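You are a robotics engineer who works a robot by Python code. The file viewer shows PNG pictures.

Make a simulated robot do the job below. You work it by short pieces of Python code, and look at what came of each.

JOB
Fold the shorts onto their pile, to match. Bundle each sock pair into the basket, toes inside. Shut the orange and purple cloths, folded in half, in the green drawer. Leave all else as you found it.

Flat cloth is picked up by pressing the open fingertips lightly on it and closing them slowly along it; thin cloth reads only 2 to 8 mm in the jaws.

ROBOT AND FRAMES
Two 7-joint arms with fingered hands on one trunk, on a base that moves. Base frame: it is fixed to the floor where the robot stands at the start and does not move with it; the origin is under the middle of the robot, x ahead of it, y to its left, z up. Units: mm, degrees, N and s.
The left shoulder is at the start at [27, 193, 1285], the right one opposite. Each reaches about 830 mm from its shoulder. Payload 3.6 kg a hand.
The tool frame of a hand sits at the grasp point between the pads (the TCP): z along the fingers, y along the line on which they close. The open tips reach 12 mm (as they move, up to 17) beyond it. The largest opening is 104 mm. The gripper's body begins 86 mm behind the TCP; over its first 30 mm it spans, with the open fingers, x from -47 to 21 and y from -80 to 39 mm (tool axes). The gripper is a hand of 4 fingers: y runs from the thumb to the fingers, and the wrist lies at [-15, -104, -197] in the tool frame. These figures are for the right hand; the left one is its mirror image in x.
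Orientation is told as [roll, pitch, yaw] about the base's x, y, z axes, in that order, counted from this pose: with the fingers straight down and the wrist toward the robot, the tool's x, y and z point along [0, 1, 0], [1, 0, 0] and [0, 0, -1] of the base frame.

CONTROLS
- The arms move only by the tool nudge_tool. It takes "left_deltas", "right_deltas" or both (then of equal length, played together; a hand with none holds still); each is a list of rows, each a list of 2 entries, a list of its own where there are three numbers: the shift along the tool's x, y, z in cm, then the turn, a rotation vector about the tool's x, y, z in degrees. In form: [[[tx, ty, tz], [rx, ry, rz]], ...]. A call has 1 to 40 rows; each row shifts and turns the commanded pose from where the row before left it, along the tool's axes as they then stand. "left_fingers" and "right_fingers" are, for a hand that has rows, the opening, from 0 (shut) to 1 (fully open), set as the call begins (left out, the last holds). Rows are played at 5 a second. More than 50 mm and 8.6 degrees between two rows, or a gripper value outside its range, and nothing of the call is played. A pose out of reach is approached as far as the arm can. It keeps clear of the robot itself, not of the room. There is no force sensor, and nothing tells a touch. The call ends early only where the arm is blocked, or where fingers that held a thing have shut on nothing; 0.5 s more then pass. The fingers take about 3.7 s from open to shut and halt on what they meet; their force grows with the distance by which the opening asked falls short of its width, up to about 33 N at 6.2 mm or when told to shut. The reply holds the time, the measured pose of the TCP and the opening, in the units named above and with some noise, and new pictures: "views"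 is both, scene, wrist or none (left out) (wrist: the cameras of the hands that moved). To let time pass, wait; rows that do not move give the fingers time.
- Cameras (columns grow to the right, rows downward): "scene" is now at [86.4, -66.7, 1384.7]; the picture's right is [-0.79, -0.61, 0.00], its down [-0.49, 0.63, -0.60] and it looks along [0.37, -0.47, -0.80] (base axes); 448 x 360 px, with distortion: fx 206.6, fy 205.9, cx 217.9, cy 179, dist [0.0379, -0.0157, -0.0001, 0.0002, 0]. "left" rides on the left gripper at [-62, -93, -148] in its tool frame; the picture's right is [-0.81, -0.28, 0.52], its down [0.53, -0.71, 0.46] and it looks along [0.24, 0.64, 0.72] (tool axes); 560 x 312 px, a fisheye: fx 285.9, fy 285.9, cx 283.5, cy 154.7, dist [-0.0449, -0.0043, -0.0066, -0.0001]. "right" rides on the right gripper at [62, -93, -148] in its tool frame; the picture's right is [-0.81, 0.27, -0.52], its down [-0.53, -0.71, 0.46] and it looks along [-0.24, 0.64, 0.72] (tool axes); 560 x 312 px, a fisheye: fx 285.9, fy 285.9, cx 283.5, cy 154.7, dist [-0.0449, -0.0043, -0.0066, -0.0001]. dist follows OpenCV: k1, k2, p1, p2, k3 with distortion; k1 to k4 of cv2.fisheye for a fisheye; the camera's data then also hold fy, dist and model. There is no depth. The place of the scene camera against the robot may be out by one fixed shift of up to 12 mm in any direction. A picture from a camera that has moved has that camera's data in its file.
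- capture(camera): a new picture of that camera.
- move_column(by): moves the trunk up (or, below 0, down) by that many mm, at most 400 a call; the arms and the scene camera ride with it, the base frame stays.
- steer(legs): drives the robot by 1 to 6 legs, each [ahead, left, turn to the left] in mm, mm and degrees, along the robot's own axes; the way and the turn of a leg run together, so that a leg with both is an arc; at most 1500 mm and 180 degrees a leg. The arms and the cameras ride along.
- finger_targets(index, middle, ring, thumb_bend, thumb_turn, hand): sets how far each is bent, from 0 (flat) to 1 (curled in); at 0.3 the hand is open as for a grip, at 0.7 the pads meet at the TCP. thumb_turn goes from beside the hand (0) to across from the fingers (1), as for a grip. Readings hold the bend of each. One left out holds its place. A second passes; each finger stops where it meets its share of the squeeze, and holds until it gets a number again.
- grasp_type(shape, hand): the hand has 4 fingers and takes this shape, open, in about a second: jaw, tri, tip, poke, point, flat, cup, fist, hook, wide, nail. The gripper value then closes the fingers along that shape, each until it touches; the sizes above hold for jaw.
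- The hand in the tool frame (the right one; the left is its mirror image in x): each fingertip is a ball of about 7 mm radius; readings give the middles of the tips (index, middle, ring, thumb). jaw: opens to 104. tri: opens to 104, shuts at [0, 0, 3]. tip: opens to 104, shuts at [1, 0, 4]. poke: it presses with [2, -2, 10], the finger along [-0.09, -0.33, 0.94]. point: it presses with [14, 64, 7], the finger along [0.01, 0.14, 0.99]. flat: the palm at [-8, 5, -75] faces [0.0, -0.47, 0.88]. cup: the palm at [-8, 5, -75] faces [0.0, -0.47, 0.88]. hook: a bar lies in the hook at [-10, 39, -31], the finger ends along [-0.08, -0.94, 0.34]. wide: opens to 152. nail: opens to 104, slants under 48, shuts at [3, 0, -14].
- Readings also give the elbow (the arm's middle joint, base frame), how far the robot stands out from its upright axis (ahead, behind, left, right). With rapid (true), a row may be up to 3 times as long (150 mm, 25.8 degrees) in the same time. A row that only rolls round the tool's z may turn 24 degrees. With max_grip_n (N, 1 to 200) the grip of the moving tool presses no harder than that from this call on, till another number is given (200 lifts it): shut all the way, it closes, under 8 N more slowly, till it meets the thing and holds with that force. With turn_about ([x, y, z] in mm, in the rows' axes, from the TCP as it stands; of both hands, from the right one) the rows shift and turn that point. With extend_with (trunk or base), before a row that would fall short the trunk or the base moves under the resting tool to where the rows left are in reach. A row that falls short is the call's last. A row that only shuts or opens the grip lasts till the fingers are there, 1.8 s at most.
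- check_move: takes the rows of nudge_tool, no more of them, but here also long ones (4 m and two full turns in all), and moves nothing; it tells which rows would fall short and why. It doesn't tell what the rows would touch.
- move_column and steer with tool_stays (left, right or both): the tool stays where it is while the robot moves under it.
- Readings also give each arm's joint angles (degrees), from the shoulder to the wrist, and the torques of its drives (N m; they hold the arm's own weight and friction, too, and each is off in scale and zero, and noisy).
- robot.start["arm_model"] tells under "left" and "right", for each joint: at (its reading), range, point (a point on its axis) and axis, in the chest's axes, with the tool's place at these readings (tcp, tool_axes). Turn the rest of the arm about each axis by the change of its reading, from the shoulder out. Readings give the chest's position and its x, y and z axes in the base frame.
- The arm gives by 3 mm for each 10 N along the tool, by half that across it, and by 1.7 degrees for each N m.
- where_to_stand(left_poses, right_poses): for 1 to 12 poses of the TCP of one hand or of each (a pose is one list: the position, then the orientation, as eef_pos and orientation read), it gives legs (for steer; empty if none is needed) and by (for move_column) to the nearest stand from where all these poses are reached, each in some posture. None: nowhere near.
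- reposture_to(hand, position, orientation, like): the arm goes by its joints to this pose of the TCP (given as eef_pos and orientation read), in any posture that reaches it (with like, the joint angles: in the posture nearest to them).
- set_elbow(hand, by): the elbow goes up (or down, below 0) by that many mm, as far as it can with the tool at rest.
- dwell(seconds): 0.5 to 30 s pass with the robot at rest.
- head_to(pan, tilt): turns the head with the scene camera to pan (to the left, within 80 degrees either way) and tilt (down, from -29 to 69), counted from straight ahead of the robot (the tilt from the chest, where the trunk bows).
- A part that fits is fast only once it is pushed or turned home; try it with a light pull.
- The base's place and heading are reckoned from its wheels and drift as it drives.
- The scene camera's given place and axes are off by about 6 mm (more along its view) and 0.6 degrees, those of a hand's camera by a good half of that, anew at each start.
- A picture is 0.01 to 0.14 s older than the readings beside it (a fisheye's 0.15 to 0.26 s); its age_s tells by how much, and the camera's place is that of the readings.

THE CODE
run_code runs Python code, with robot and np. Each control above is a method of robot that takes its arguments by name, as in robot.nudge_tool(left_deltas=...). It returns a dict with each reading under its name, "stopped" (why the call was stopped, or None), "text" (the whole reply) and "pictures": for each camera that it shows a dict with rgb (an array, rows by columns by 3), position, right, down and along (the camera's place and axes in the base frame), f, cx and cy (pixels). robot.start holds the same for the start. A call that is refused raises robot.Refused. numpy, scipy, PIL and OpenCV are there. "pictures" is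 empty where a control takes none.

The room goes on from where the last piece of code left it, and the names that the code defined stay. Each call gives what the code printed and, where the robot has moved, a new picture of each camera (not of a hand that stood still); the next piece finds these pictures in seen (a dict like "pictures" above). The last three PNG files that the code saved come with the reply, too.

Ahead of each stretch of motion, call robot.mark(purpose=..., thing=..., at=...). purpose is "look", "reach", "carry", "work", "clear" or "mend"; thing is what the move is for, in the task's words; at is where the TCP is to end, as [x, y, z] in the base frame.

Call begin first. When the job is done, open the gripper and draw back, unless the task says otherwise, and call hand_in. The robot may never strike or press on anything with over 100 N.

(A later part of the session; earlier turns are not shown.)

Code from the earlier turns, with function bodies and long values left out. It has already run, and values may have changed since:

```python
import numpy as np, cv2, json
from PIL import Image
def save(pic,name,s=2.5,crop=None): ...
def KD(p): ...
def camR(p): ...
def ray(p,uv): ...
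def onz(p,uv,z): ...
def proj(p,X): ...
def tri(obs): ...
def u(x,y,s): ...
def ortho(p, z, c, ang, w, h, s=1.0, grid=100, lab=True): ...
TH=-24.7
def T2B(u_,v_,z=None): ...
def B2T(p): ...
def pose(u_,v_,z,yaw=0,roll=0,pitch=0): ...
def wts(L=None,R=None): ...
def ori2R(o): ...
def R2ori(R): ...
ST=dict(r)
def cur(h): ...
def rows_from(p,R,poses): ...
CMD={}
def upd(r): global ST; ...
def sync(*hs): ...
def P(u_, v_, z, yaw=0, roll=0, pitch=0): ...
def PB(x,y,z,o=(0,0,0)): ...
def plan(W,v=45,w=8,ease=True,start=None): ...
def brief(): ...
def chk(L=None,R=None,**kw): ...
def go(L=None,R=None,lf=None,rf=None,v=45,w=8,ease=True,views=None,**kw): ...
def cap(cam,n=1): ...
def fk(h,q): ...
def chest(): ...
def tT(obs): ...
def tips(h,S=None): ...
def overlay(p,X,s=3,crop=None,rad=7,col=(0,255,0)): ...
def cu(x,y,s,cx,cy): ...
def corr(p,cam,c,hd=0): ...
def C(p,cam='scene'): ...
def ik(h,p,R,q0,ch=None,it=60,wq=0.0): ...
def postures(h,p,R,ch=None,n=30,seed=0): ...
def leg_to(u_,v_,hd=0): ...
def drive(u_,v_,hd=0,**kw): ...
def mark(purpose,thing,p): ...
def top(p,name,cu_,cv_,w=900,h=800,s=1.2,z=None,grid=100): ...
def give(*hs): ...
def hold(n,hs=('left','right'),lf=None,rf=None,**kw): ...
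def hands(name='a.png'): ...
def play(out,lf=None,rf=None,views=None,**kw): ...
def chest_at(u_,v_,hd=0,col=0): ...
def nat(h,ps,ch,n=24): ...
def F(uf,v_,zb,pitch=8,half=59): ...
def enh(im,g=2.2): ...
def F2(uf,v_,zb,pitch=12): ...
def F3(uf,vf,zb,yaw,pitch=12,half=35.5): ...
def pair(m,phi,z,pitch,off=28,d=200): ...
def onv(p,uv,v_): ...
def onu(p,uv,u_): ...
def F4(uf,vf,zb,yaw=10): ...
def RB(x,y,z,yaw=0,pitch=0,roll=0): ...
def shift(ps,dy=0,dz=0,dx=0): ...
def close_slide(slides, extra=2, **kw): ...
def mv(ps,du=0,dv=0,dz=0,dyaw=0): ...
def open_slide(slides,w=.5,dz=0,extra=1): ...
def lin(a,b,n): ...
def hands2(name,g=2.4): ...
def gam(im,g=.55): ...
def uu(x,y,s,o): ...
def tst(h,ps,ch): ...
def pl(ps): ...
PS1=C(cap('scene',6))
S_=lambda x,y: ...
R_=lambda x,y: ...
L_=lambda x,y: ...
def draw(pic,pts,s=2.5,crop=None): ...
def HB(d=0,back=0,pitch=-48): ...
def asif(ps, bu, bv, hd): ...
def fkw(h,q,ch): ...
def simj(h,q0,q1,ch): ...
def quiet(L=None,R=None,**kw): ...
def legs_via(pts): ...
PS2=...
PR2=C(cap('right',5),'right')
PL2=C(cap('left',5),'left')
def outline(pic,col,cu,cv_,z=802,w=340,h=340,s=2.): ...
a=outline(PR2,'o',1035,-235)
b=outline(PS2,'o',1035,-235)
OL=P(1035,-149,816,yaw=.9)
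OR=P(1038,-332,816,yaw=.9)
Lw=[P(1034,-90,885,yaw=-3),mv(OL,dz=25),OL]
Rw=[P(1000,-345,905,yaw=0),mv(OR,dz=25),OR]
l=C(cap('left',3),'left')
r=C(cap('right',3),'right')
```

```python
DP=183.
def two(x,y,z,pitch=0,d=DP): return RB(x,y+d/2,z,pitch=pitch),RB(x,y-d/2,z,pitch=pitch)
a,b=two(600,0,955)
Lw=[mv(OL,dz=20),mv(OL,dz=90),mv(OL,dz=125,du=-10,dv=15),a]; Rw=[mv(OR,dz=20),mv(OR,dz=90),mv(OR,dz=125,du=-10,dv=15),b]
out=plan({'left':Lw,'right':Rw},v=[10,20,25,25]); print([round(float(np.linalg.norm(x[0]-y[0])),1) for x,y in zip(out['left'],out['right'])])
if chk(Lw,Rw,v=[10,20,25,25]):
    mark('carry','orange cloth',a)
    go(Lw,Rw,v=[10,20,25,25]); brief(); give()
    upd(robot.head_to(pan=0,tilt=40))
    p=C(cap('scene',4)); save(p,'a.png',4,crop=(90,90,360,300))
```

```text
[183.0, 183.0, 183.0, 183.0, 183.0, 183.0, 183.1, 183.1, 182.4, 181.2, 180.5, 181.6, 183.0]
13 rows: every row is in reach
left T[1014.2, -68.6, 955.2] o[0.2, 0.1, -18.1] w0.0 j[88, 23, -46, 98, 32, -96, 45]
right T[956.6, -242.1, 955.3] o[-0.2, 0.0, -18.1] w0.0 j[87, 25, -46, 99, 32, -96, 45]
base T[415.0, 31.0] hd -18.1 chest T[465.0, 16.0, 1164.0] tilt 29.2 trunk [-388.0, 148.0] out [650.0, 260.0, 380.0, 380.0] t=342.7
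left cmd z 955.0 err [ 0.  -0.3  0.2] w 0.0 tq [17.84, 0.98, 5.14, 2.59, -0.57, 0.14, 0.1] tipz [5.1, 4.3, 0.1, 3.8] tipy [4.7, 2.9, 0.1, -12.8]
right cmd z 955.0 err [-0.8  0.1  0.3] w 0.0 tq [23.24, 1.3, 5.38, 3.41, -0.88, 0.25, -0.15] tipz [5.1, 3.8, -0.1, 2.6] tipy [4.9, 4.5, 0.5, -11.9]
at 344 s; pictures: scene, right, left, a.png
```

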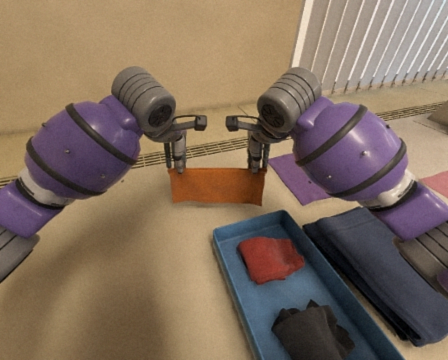

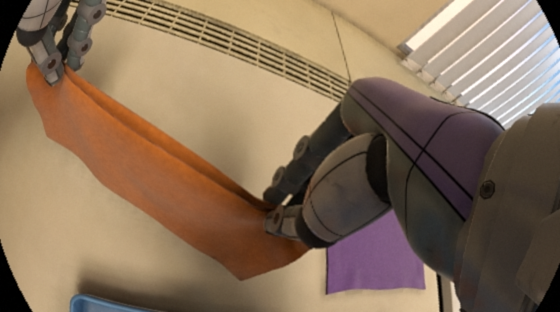

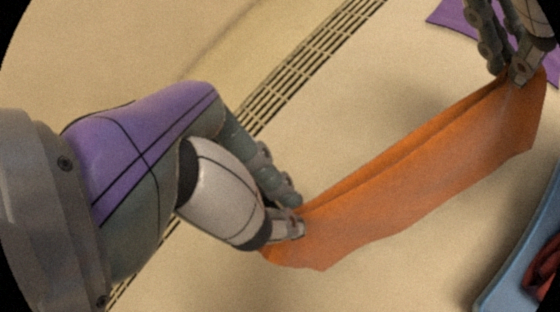

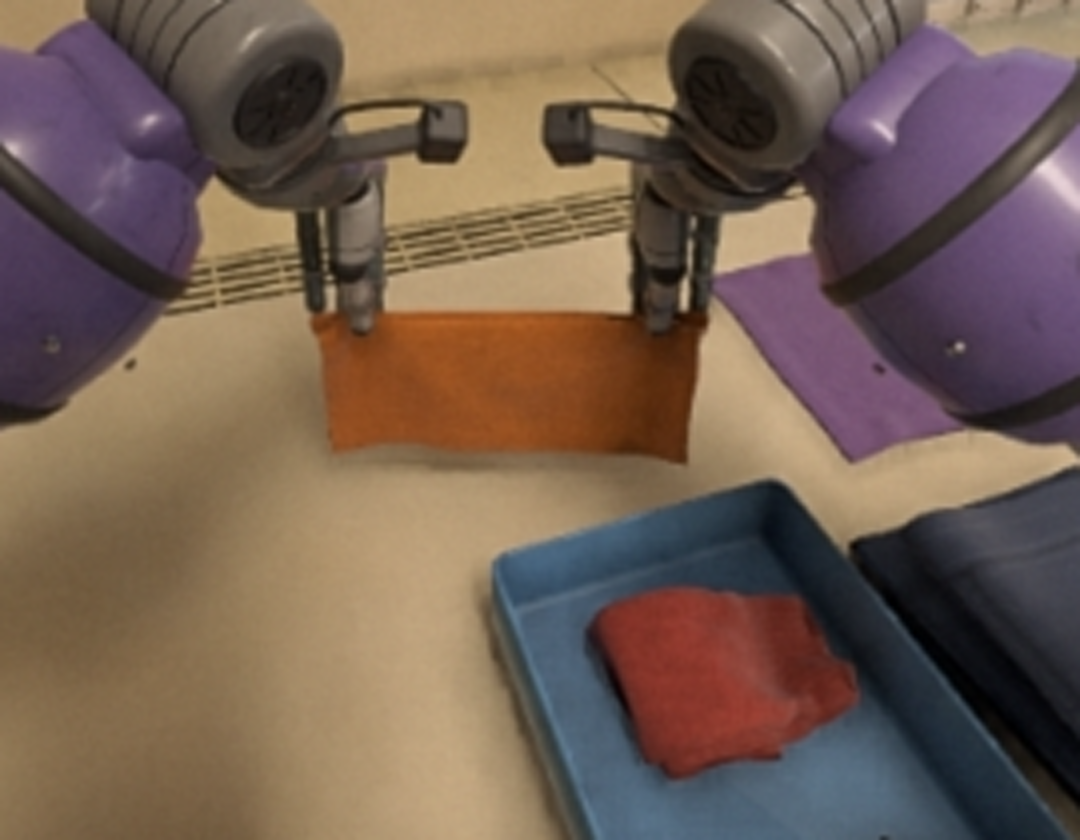

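```python
a,b=two(585,0,1015,pitch=-18)
if chk([a],[b],v=25,w=6):
    mark('carry','orange cloth',P(490,-316,800))
    go([a],[b],v=25,w=6); brief()
    r=upd(robot.steer(legs=legs_via([(360,45,1.4),(-30,40,1.4),(-30,-415,1.4)]))); print(r['stopped']); sync(); brief()
    upd(robot.head_to(pan=0,tilt=58))
    p=C(cap('scene',5)); PS3=p; save(p,'a.png',2.4)
```

```text
4 rows: every row is in reach
left T[999.8, -63.4, 1015.5] o[-0.3, -18.0, -17.8] w0.0 j[86, 29, -47, 116, 21, -95, 52]
right T[942.0, -236.9, 1015.9] o[-0.1, -17.9, -18.0] w0.0 j[86, 30, -46, 117, 22, -95, 52]
base T[415.0, 31.0] hd -18.1 chest T[465.0, 16.0, 1165.0] tilt 29.2 trunk [-388.0, 148.0] out [620.0, 260.0, 400.0, 410.0] t=345.5
None
left T[558.4, -304.9, 1015.3] o[0.1, -18.0, 1.5] w0.0 j[86, 29, -47, 116, 21, -95, 52]
right T[561.5, -487.5, 1015.6] o[-0.1, -18.1, 1.5] w0.0 j[86, 30, -46, 117, 21, -95, 52]
base T[-27.0, -410.0] hd 1.6 chest T[28.0, -409.0, 1165.0] tilt 29.2 trunk [-388.0, 148.0] out [620.0, 260.0, 400.0, 410.0] t=353.1
at 354 s; pictures: scene, right, left, a.png
```

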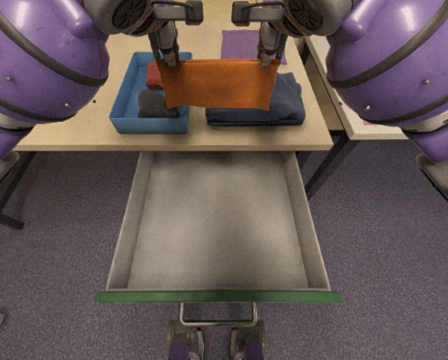

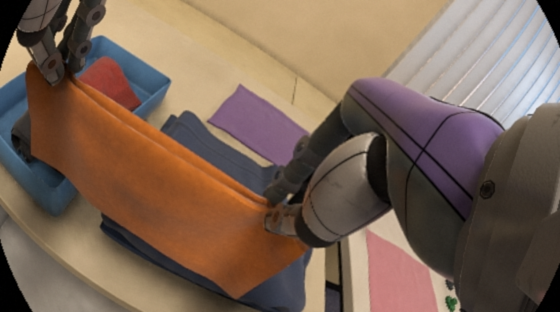

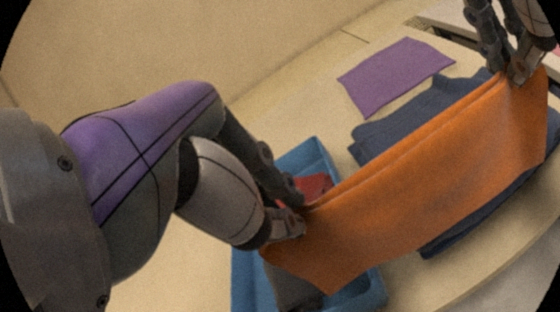

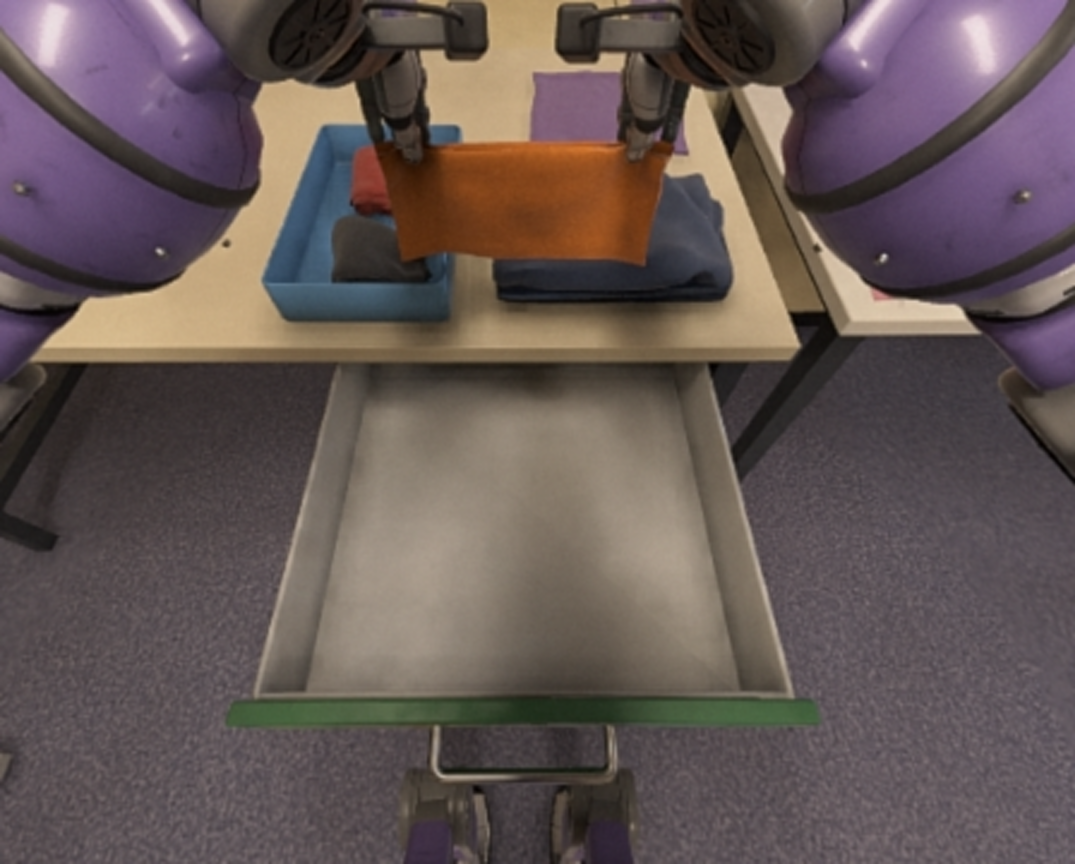

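```python
q=lambda x,y:(PS3,u(x,y,2.4))
for nm,xy,z in [('edge L',(300,347),800),('edge R',(780,346),800),('edge low',(540,362),775),('front TL',(228,724),768),('front TR',(819,722),768),('front inner L',(234,702),768),('front inner R',(815,701),768),('bar',(525,777),697),
                ('wall L near',(263,692),752),('wall R near',(787,692),752),('wall L far',(340,366),752),('wall R far',(705,366),752)]:
    print(nm,B2T(onz(*q(*xy),z)).round())
for z in (655,662,670):
    print(z,[B2T(onz(*q(*xy),z)).round().tolist() for xy in [(307,688),(739,688),(366,400),(679,400)]])
print(B2T(PS3['position']))
save(gam(PS3['rgb'],1.2),'a.png',5,crop=(90,140,350,310))
print('cloth bottom',onu(*q(403,261),556),onu(*q(644,264),556),'top',onu(*q(530,143),556))
```

```text
edge L [[ 514. -140.  800.]]
edge R [[ 534. -690.  800.]]
edge low [[ 523. -416.  775.]]
front TL [[ 145. -171.  768.]]
front TR [[ 161. -645.  768.]]
front inner L [[ 160. -171.  768.]]
front inner R [[ 176. -646.  768.]]
bar [[ 113. -410.  697.]]
wall L near [[ 169. -185.  752.]]
wall R near [[ 183. -632.  752.]]
wall L far [[ 527. -168.  752.]]
wall R far [[ 542. -622.  752.]]
655 [[[179.0, -184.0, 655.0]], [[193.0, -629.0, 655.0]], [[544.0, -171.0, 655.0]], [[559.0, -618.0, 655.0]]]
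662 [[[179.0, -187.0, 662.0]], [[193.0, -626.0, 662.0]], [[539.0, -174.0, 662.0]], [[554.0, -615.0, 662.0]]]
670 [[[178.0, -190.0, 670.0]], [[192.0, -623.0, 670.0]], [[534.0, -177.0, 670.0]], [[548.0, -612.0, 670.0]]]
[ 139.25320271 -406.48589086 1236.04905066]
cloth bottom [[ 556. -270.  891.]] [[ 556. -518.  894.]] top [[ 556. -400. 1012.]]
at 354 s; pictures: a.png
```

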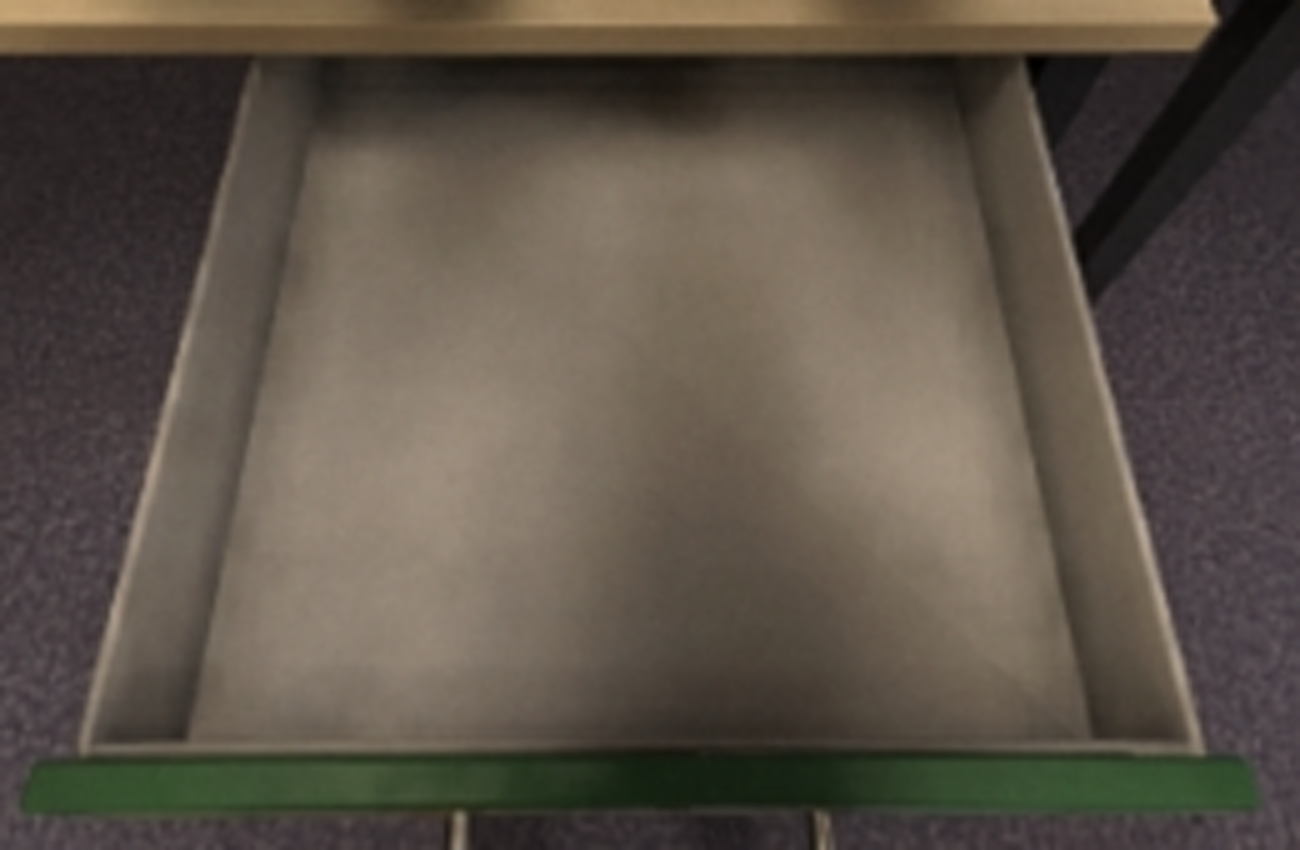

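```python
YD=2.0
def dr(u_,z,pitch,v0=-404,d=DP):
    a=np.radians(YD); vc=v0+(u_-350)*np.tan(a); e=np.array([-np.sin(a),np.cos(a)])*d/2
    return P(u_+e[0],vc+e[1],z,yaw=YD,pitch=pitch),P(u_-e[0],vc-e[1],z,yaw=YD,pitch=pitch)
def both(W): return [w[0] for w in W],[w[1] for w in W]
W1=[dr(510,995,-16),dr(493,920,-14),dr(492,812,-14)]
W2=[dr(462,785,-15),dr(425,755,-17),dr(388,718,-19),dr(358,692,-20)]
if chk(*both(W1+W2),v=25):
    mark('carry','orange cloth',W2[-1][0])
    go(*both(W1),v=25); brief(); give(); print(B2T(ST['left_elbow']),B2T(ST['right_elbow']))
    p=C(cap('scene',4)); save(p,'a.png',4,crop=(80,80,370,320)); l=C(cap('left',4),'left'); r=C(cap('right',4),'right')
```

```text
18 rows: every row is in reach
left T[488.2, -308.3, 811.5] o[-0.1, -13.9, 2.1] w0.0 j[62, 35, -59, 118, 1, -79, 65]
right T[494.5, -490.7, 811.7] o[0.1, -14.1, 1.8] w0.0 j[61, 36, -58, 118, 1, -78, 64]
base T[-27.0, -410.0] hd 1.6 chest T[27.0, -409.0, 1165.0] tilt 29.2 trunk [-388.0, 148.0] out [560.0, 260.0, 430.0, 430.0] t=357.1
left cmd z 812.0 err [-0.6 -0.7 -0.5] w 0.0 tq [11.43, 3.13, 4.97, 5.21, -0.86, 0.16, 0.13] tipz [5.7, 5.2, 0.1, 4.3] tipy [4.4, 3.9, 0.1, -11.9]
right cmd z 812.0 err [-0.7 -0.2 -0.3] w 0.0 tq [15.0, 3.11, 5.09, 5.42, -1.16, 0.28, -0.11] tipz [5.1, 3.8, -0.1, 2.2] tipy [5.1, 4.5, 0.5, -11.1]
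[193.88788589 -50.61114211 938.        ] [ 210.48300499 -763.94038027  940.        ]
at 358 s; pictures: scene, right, left, a.png
```

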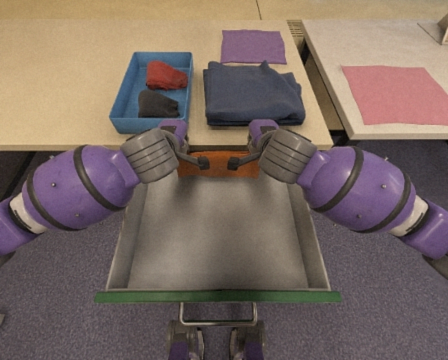

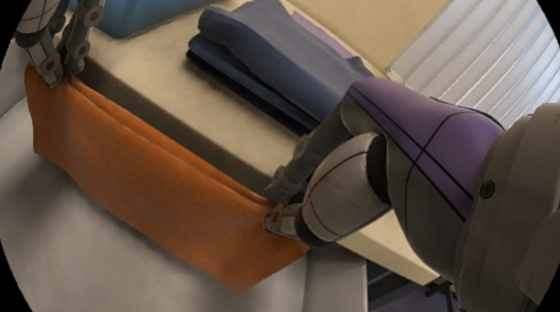

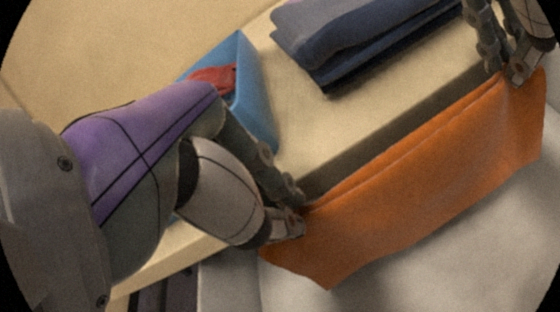

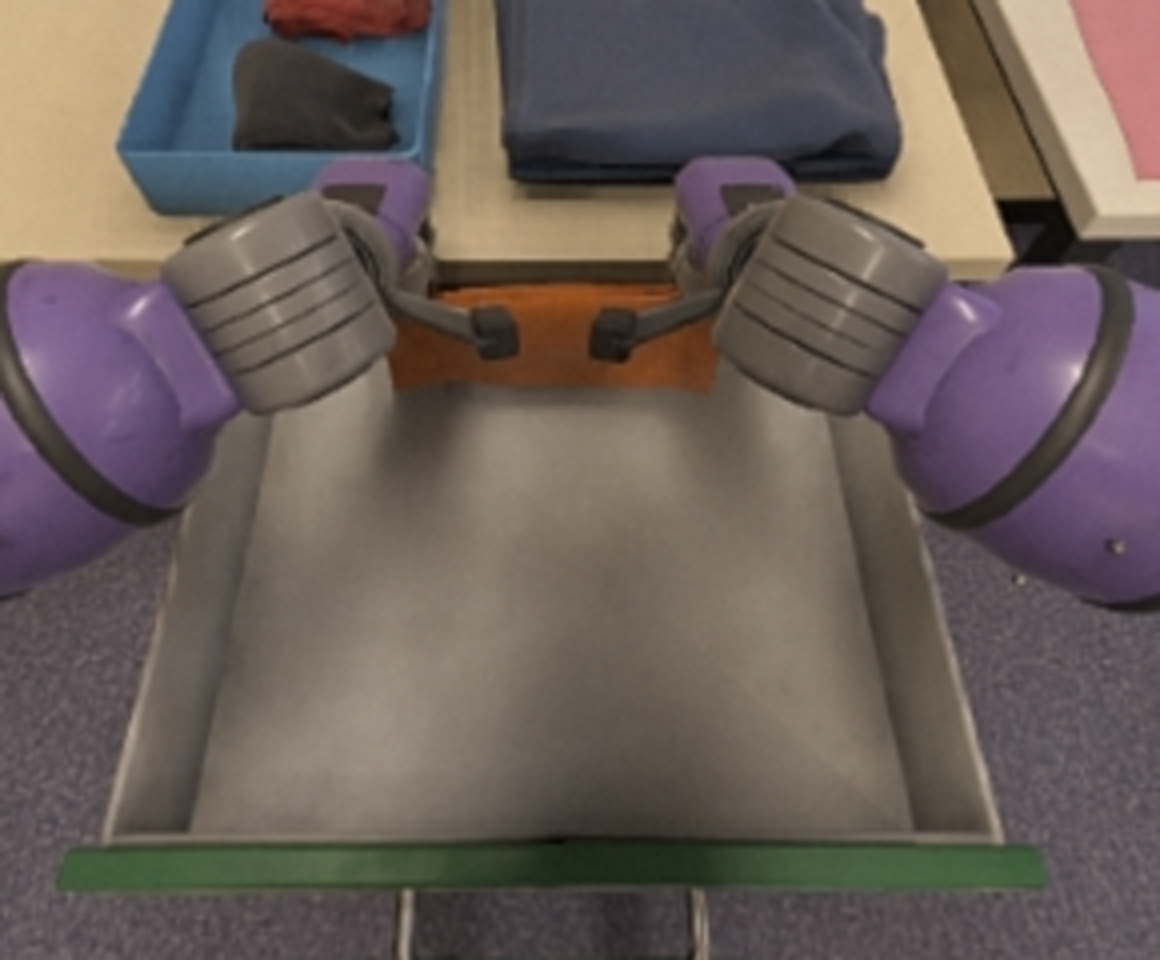

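```python
S_=lambda x,y:(p,uu(x,y,4,(80,80)))
print('corner L',tT([S_(396,393),(l,(331,290)),(r,(34,151))]))
print('corner R',tT([S_(713,395),(r,(241,293.5)),(l,(541,161))]))
def edgefind(pic,y,x0,x1):
    g=cv2.GaussianBlur(pic['rgb'].astype(float).mean(2),(0,0),.8)[y-2:y+3,x0:x1].mean(0); return x0+np.argmax(np.abs(np.diff(g)))+.5
Lp_=[(edgefind(l,y,250,275),y) for y in (285,295,305)]; Rp_=[(edgefind(r,y,292,320),y) for y in (275,290,305)]
print(Lp_,Rp_)
for z in (655,660,665,670,675):
    sl=B2T(onz(*S_(268,440),z))[0]; sr=B2T(onz(*S_(833,440),z))[0]
    print(z,'scene',sl.round(),sr.round(),'left cam',B2T(onz(l,np.array(Lp_),z)).round().tolist(),'right cam',B2T(onz(r,np.array(Rp_),z)).round().tolist())
save(gam(np.hstack([l['rgb'][220:,170:400],r['rgb'][220:,170:400]]),.7),'a.png',2.6)
```

```text
corner L ([481.7, -275.7, 686.5], [1.5, 2.5, 1.7])
corner R ([473.5, -519.2, 706.3], [1.0, 3.4, 3.9])
[(np.float64(258.5), 285), (np.float64(260.5), 295), (np.float64(261.5), 305)] [(np.float64(305.5), 275), (np.float64(303.5), 290), (np.float64(302.5), 305)]
655 scene [ 453. -171.  655.] [ 467. -622.  655.] left cam [[541.0, -168.0, 655.0], [525.0, -170.0, 655.0], [510.0, -170.0, 655.0]] right cam [[567.0, -622.0, 655.0], [544.0, -623.0, 655.0], [522.0, -625.0, 655.0]]
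660 scene [ 450. -173.  660.] [ 465. -620.  660.] left cam [[538.0, -172.0, 660.0], [522.0, -174.0, 660.0], [507.0, -174.0, 660.0]] right cam [[564.0, -619.0, 660.0], [540.0, -619.0, 660.0], [519.0, -621.0, 660.0]]
665 scene [ 447. -175.  665.] [ 462. -618.  665.] left cam [[535.0, -175.0, 665.0], [519.0, -177.0, 665.0], [505.0, -178.0, 665.0]] right cam [[560.0, -615.0, 665.0], [537.0, -616.0, 665.0], [516.0, -618.0, 665.0]]
670 scene [ 445. -177.  670.] [ 459. -617.  670.] left cam [[532.0, -179.0, 670.0], [516.0, -181.0, 670.0], [502.0, -181.0, 670.0]] right cam [[556.0, -612.0, 670.0], [534.0, -612.0, 670.0], [513.0, -614.0, 670.0]]
675 scene [ 442. -179.  675.] [ 456. -615.  675.] left cam [[528.0, -183.0, 675.0], [514.0, -185.0, 675.0], [500.0, -185.0, 675.0]] right cam [[553.0, -608.0, 675.0], [531.0, -609.0, 675.0], [510.0, -611.0, 675.0]]
at 358 s; pictures: a.png
```

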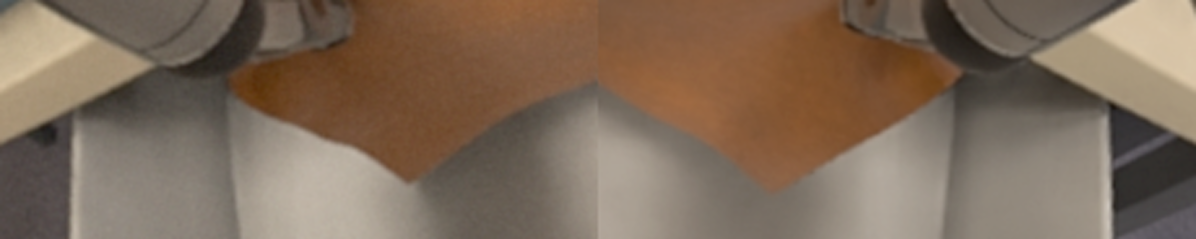

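```python
W2=[dr(482,797,-14),dr(452,773,-15),dr(417,746,-17),dr(382,712,-19),dr(356,687,-20)]
if chk(*both(W2),v=14):
    mark('work','orange cloth',W2[-1][0])
    go(*both(W2),v=14); brief(); give(); print(B2T(ST['left_elbow']),B2T(ST['right_elbow']))
    p=C(cap('scene',4)); save(p,'a.png',4,crop=(80,120,370,350)); l=C(cap('left',4),'left'); r=C(cap('right',4),'right')
    Image.fromarray(np.hstack([ortho(l,665,T2B(420,-404),TH,340,240,1.7,50),ortho(r,665,T2B(420,-404),TH,340,240,1.7,50)])).save('b.png')
```

```text
15 rows: every row is in reach
left T[352.6, -313.1, 687.7] o[0.1, -20.1, 1.9] w0.0 j[38, 38, -71, 117, -37, -71, 86]
right T[358.6, -495.7, 687.5] o[0.2, -20.1, 1.9] w0.0 j[35, 40, -68, 118, -37, -68, 85]
base T[-27.0, -410.0] hd 1.6 chest T[27.0, -409.0, 1164.0] tilt 29.2 trunk [-388.0, 148.0] out [420.0, 260.0, 440.0, 440.0] t=361.0
left cmd z 687.0 err [-0.2 -0.8  0.7] w 0.0 tq [5.52, 4.42, 2.96, 6.05, -0.91, -0.03, 0.11] tipz [5.7, 5.2, 0.1, 4.3] tipy [4.4, 3.9, 0.1, -11.9]
right cmd z 687.0 err [-0.6 -0.5  0.5] w 0.0 tq [7.36, 3.9, 3.04, 6.37, -1.17, 0.04, -0.12] tipz [5.1, 3.8, -0.1, 2.2] tipy [6.0, 4.5, 0.5, -11.1]
[ 83.68841179 -40.75843143 899.        ] [  95.35834274 -781.66923086  902.        ]
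at 361 s; pictures: scene, right, left, a.png, b.png
```

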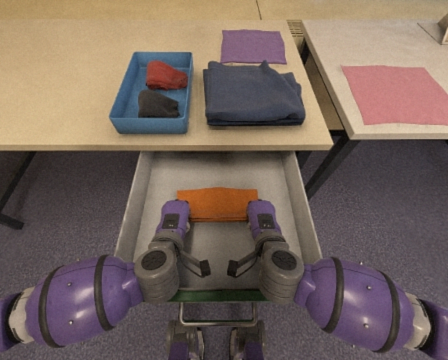

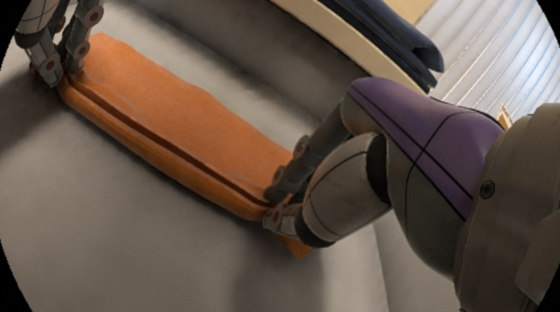

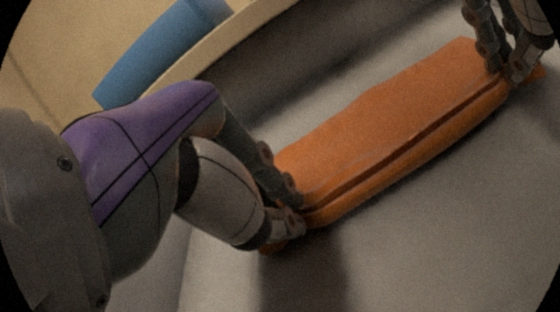

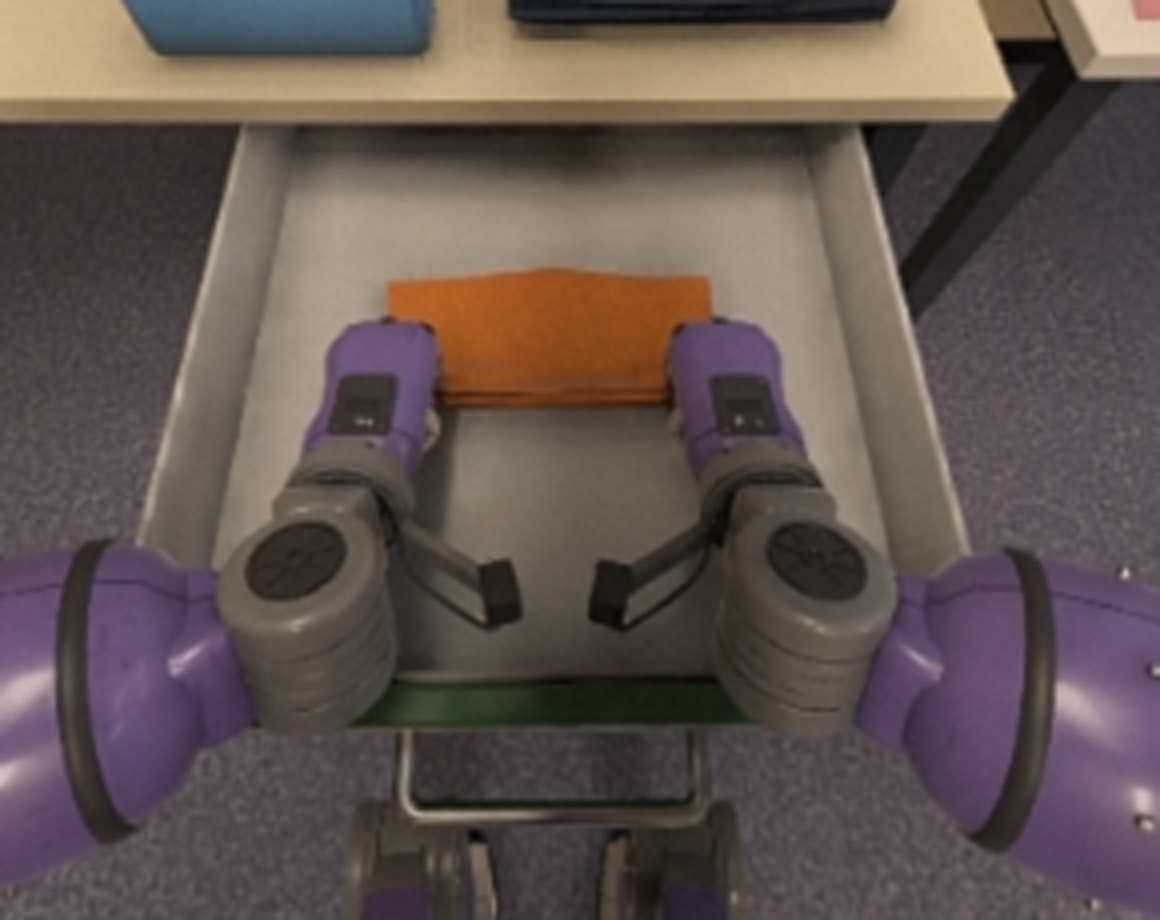

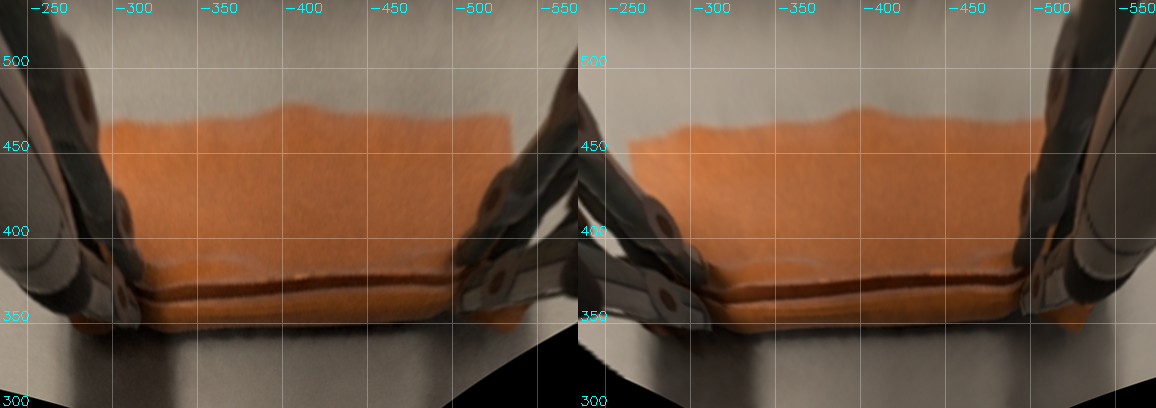

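```python
mark('clear','orange cloth',dr(430,860,-5)[0])
out={h:[mv(CMD[h],du=-.5*(i+1),dz=.6*(i+1)) for i in range(8)] for h in ('left','right')}
play(out,.43,.43); give()
Lw=[dr(350,725,-19)[0],P(420,-270,830,yaw=0,pitch=-8),RB(515,215,915,yaw=0)]
Rw=[dr(350,725,-19)[1],P(425,-535,830,yaw=8,pitch=-8),RB(515,-230,935,yaw=12)]
if chk(Lw,Rw,v=[15,40,40]):
    go(Lw,Rw,v=[15,40,40]); brief()
    p=C(cap('scene',6)); PS4=p; save(p,'a.png',8,crop=(160,170,280,245)); top(p,'b.png',400,-404,460,360,2.2,z=665,grid=50)
```

```text
left cmd z 691.8 err [-0.5 -0.3 -0.1] w 45.2 tq [5.31, 3.24, 2.54, 6.88, -0.94, 0.19, 0.15] tipz [4.0, 2.5, 0.4, 3.0] tipy [30.3, 28.8, 28.8, -30.9]
right cmd z 691.8 err [-0.4 -0.7 -0.5] w 44.8 tq [7.21, 3.18, 2.83, 6.62, -1.25, 0.18, -0.06] tipz [4.3, 4.1, 0.7, 2.5] tipy [28.9, 28.7, 30.0, -31.2]
11 rows: every row is in reach
left T[481.5, -181.4, 915.1] o[-0.2, -0.2, 1.6] w45.0 j[72, 54, -41, 121, 42, -85, 49]
right T[494.4, -626.3, 935.6] o[-0.1, -0.1, 13.7] w44.8 j[76, 61, -42, 119, 55, -76, 36]
base T[-27.0, -410.0] hd 1.6 chest T[27.0, -409.0, 1164.0] tilt 29.2 trunk [-388.0, 148.0] out [580.0, 260.0, 510.0, 530.0] t=366.5
at 366 s; pictures: scene, right, left, a.png, b.png
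```

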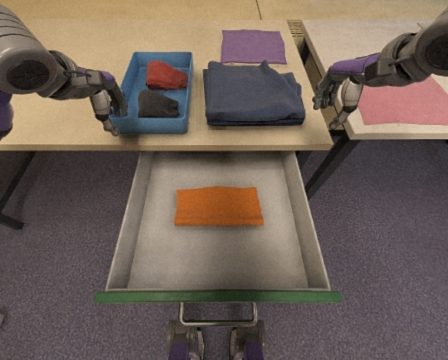

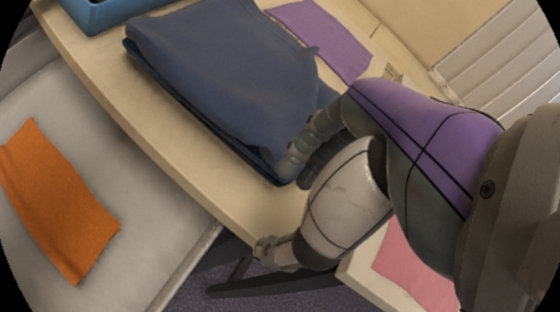

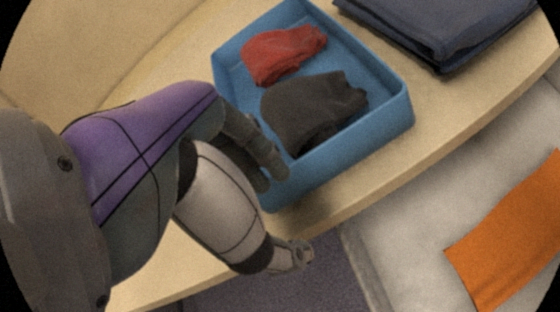

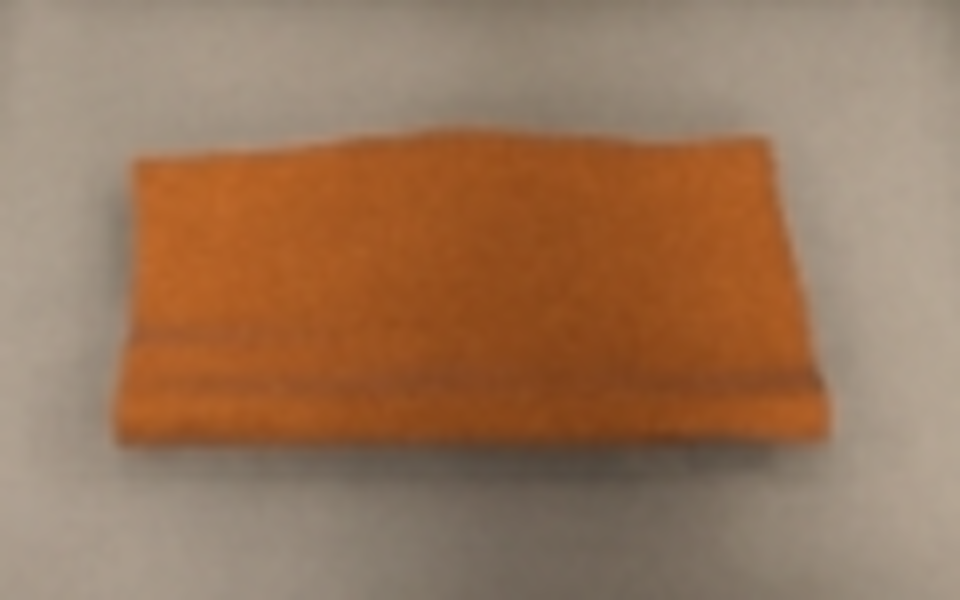

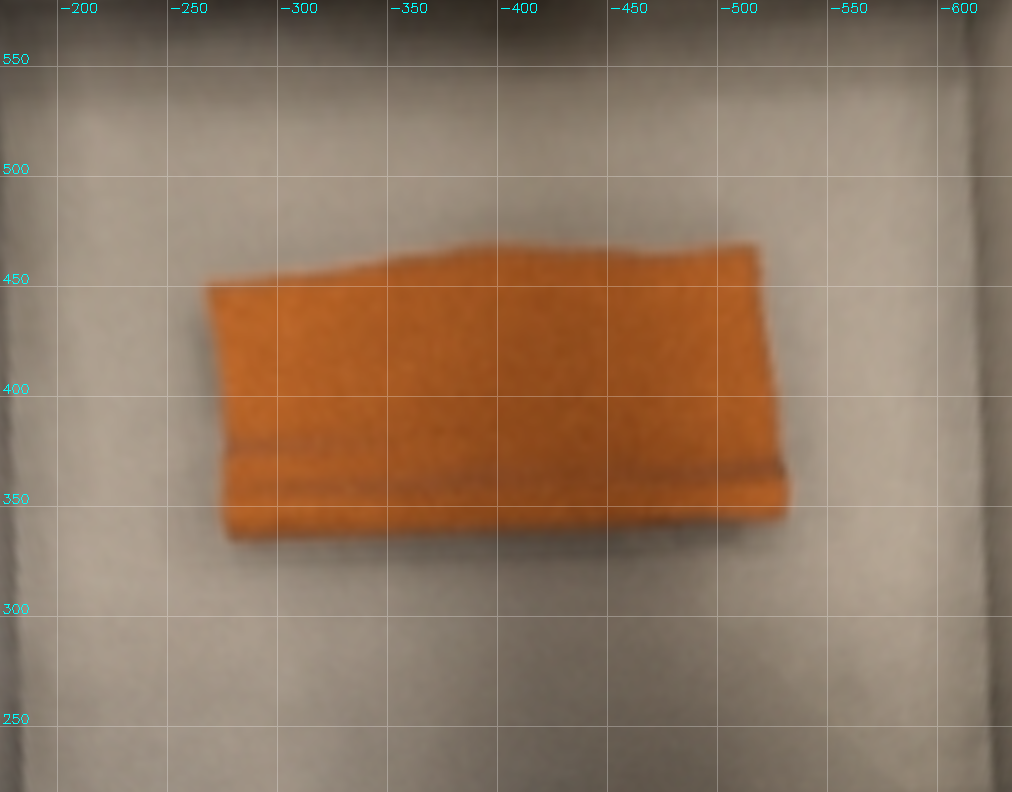

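```python
save(gam(PS4['rgb'],.6),'a.png',5,crop=(260,100,448,260)); save(gam(PS4['rgb'],.7),'b.png',7,crop=(150,300,290,360))
Image.fromarray(gam(ortho(PS4,0,T2B(450,-850),TH,1100,900,.9,100),.6)).save('c.png')
outline(PS4,'p',1045,-530);
print(B2T(onz(PS4,(349,133),800)).round(),B2T(onz(PS4,(440,133),800)).round())
```

```text
corners FL,FR,NR,NL [(np.float64(1172.0), np.float64(-401.0)), (np.float64(1168.5), np.float64(-635.0)), (np.float64(929.0), np.float64(-633.5)), (np.float64(921.5), np.float64(-391.5))] centroid 1052.8 -518.2
  v,umin,umax [(-404, 924, 1173), (-442, 934, 1176), (-479, 932, 1182), (-517, 931, 1180), (-554, 932, 1178), (-592, 932, 1172), (-630, 928, 1170)]
[[ 577. -767.  800.]] [[  584. -1021.   800.]]
at 366 s; pictures: a.png, b.png, c.png
```

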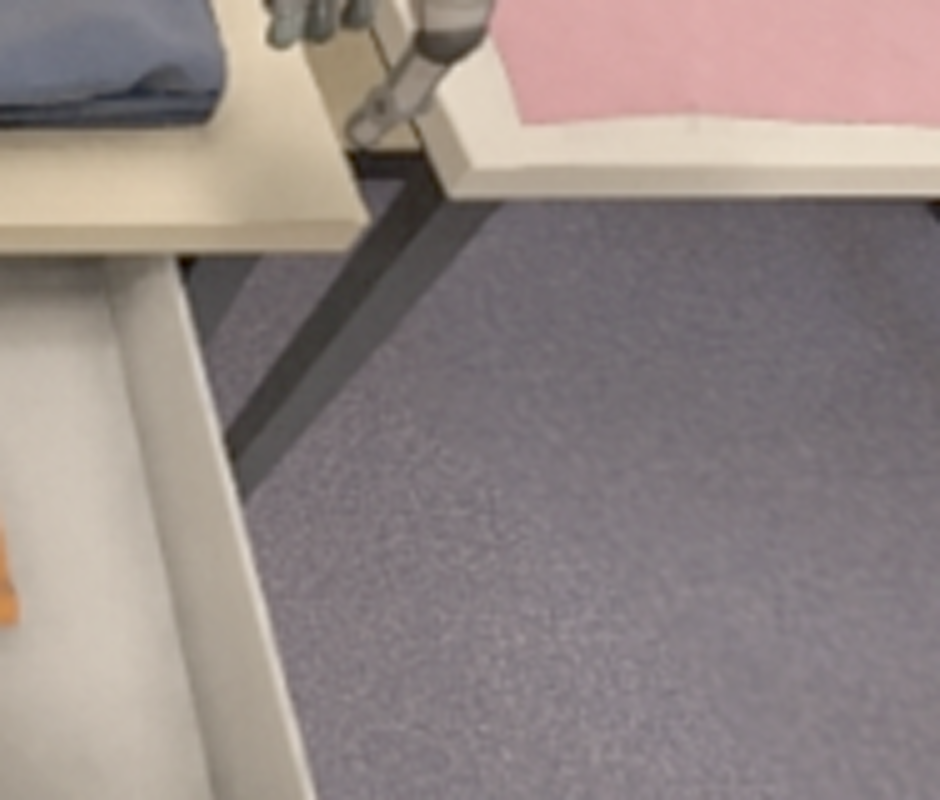

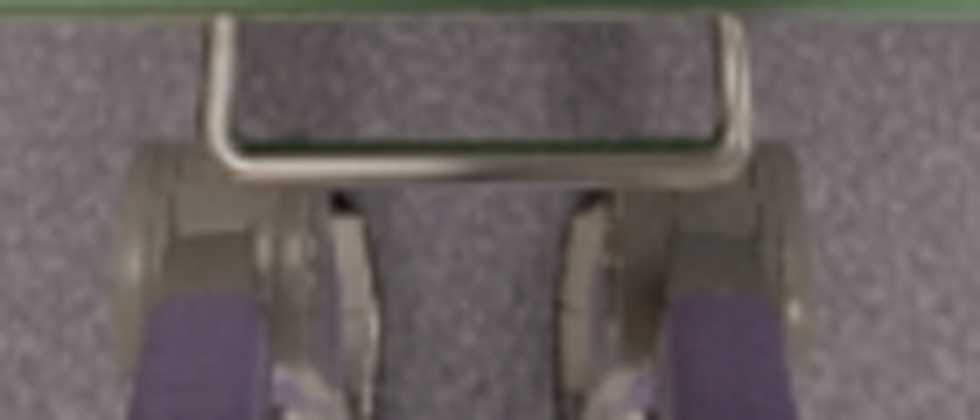

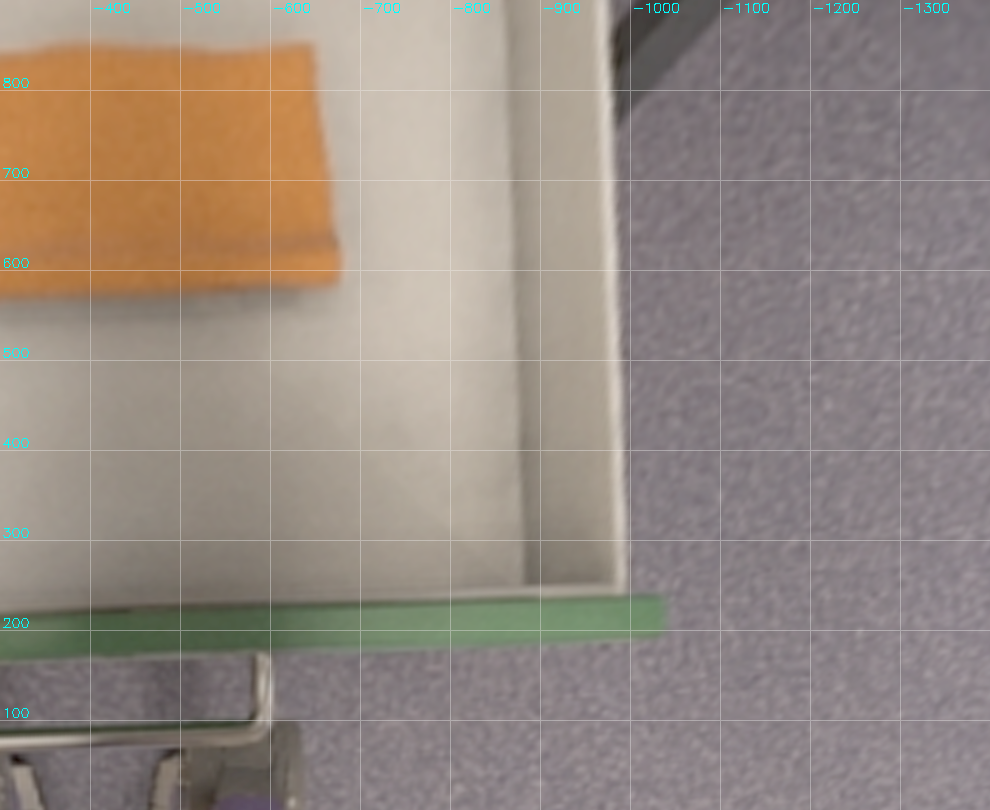

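```python
print('card',[B2T(onz(PS1,u(*xy,2.4),800)).round().tolist() for xy in [(808,357),(922,337),(780,333)]],'gears',[B2T(onz(PS1,u(*xy,2.4),800)).round().tolist() for xy in [(879,390),(978,440),(925,395)]])
for uu_ in (590,603,615): print('post',[onu(PS4,uu(*xy,5,(260,100)),uu_).tolist() for xy in [(445,195),(233,455),(502,203),(245,497)]])
for (bu,bv,hd) in [(420,-840,20),(410,-840,20),(420,-835,23),(430,-840,20)]:
    ch=chest_at(bu,bv,hd,-120)
    print((bu,bv,hd)); print('  L',tst('left',P(1052,-428,812,yaw=1),ch)); print('  R',tst('right',P(1052,-611,812,yaw=1),ch), tst('right',P(1052,-611,940,yaw=1),ch))
st=(418,-840,21)
Lp=asif(P(1052,-428,810,yaw=1),*st); Rp=asif(P(1052,-611,810,yaw=1),*st)
Ld=RB(560,250,965,yaw=-15); Rd=RB(590,-170,935,yaw=0)
chk([Ld,mv(Lp,dz=70),Lp,mv(Lp,dz=130)],[Rd,mv(Rp,dz=70),Rp,mv(Rp,dz=130)]); print(B2T(ST['left_elbow']),B2T(ST['right_elbow']))
```

```text
card [[[1079.0, -1302.0, 800.0]], [[1074.0, -1716.0, 800.0]], [[1248.0, -1382.0, 800.0]]] gears [[[875.0, -1283.0, 800.0]], [[658.0, -1248.0, 800.0]], [[821.0, -1350.0, 800.0]]]
post [[[590.0, -790.0, 763.0]], [[590.0, -783.0, 434.0]], [[590.0, -827.0, 757.0]], [[590.0, -823.0, 353.0]]]
post [[[603.0, -801.0, 750.0]], [[603.0, -794.0, 411.0]], [[603.0, -839.0, 744.0]], [[603.0, -835.0, 328.0]]]
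post [[[615.0, -811.0, 737.0]], [[615.0, -804.0, 389.0]], [[615.0, -850.0, 731.0]], [[615.0, -847.0, 305.0]]]
(420, -840, 20)
  L (35, [97, 19, -63, 37, 65, -48, -5], [665, -466, 1051])
  R (16, [80, -7, -38, 55, -5, -79, 54], [774, -858, 980]) (18, [91, -5, -38, 64, 3, -95, 51], [805, -855, 1030])
(410, -840, 20)
  L (26, [99, 14, -62, 28, 68, -46, -11], [671, -485, 1059])
  R (16, [82, -7, -38, 52, -4, -77, 54], [768, -854, 988]) (17, [93, -6, -38, 61, 3, -93, 51], [796, -853, 1037])
(420, -835, 23)
  L (28, [98, 11, -61, 30, 65, -47, -10], [669, -480, 1057])
  R (29, [86, 6, -57, 62, 13, -81, 66], [814, -884, 997]) (17, [90, 0, -38, 70, 5, -98, 53], [816, -858, 1021])
(430, -840, 20)
  L (42, [95, 22, -63, 44, 63, -49, -2], [662, -452, 1045])
  R (17, [79, -6, -38, 59, -5, -81, 55], [780, -861, 972]) (18, [90, -5, -38, 67, 2, -97, 52], [812, -856, 1023])
19 rows: every row is in reach
[ 184.00695857   30.69917259 1027.        ] [ 196.59717163 -860.58500574 1057.        ]
at 366 s; pictures: scene
```

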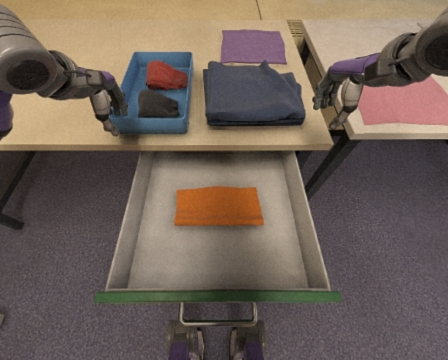

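```python
mark('reach','purple cloth',P(1052,-520,930))
go([Ld],[Rd],v=30)
r=upd(robot.steer(legs=legs_via([(-20,-865,2),(412,-843,21)]))); print(r['stopped']); sync(); brief(); print(B2T(ST['left_elbow']),B2T(ST['right_elbow']))
upd(robot.head_to(pan=5,tilt=40))
PS5=C(cap('scene',5)); PL5=C(cap('left',5),'left'); PR5=C(cap('right',5),'right'); save(PS5,'a.png',2.4)
a=outline(PL5,'p',1050,-520); b=outline(PS5,'p',1050,-520); c=outline(PR5,'p',1050,-520)
Image.fromarray(np.hstack([a,b])).save('b.png')
```

```text
stopped in leg 2: the robot was blocked (the scanner: something stands in the base's way); the commanded pose is now the measured one
left T[801.1, -451.3, 965.4] o[0.0, 0.1, 3.1] w45.0 j[81, 55, -38, 107, 60, -79, 22]
right T[958.2, -841.5, 934.9] o[0.2, 0.2, 18.0] w44.8 j[86, 41, -49, 104, 42, -86, 46]
base T[344.0, -861.0] hd 17.8 chest T[397.0, -844.0, 1165.0] tilt 29.2 trunk [-388.0, 148.0] out [660.0, 260.0, 520.0, 460.0] t=378.7
[ 437.64049844 -369.9740452  1055.        ] [  741.22564732 -1132.91903495  1036.        ]
corners FL,FR,NR,NL [(np.float64(1176.0), np.float64(-396.5)), (np.float64(1174.5), np.float64(-641.0)), (np.float64(925.0), np.float64(-642.0)), (np.float64(924.0), np.float64(-393.0))] centroid 1053.6 -520.8
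  v,umin,umax [(-405, 924, 1177), (-443, 930, 1178), (-482, 930, 1184), (-520, 928, 1184), (-558, 930, 1181), (-597, 928, 1176), (-635, 924, 1175)]
corners FL,FR,NR,NL [(np.float64(1168.5), np.float64(-397.5)), (np.float64(1168.5), np.float64(-634.5)), (np.float64(925.0), np.float64(-635.5)), (np.float64(926.0), np.float64(-395.5))] centroid 1050.8 -518.0
  v,umin,umax [(-408, 926, 1170), (-445, 930, 1172), (-482, 930, 1178), (-518, 928, 1178), (-555, 930, 1176), (-592, 928, 1170), (-629, 924, 1170)]
corners FL,FR,NR,NL [(np.float64(1182.5), np.float64(-491.5)), (np.float64(1172.0), np.float64(-638.0)), (np.float64(922.5), np.float64(-639.5)), (np.float64(922.0), np.float64(-391.5))] centroid 1039.9 -533.4
  v,umin,umax [(-403, 922, 1018), (-441, 928, 1077), (-479, 928, 1156), (-517, 926, 1180), (-555, 928, 1177), (-593, 926, 1172), (-632, 922, 1172)]
at 380 s; pictures: scene, right, left, a.png, b.png
```

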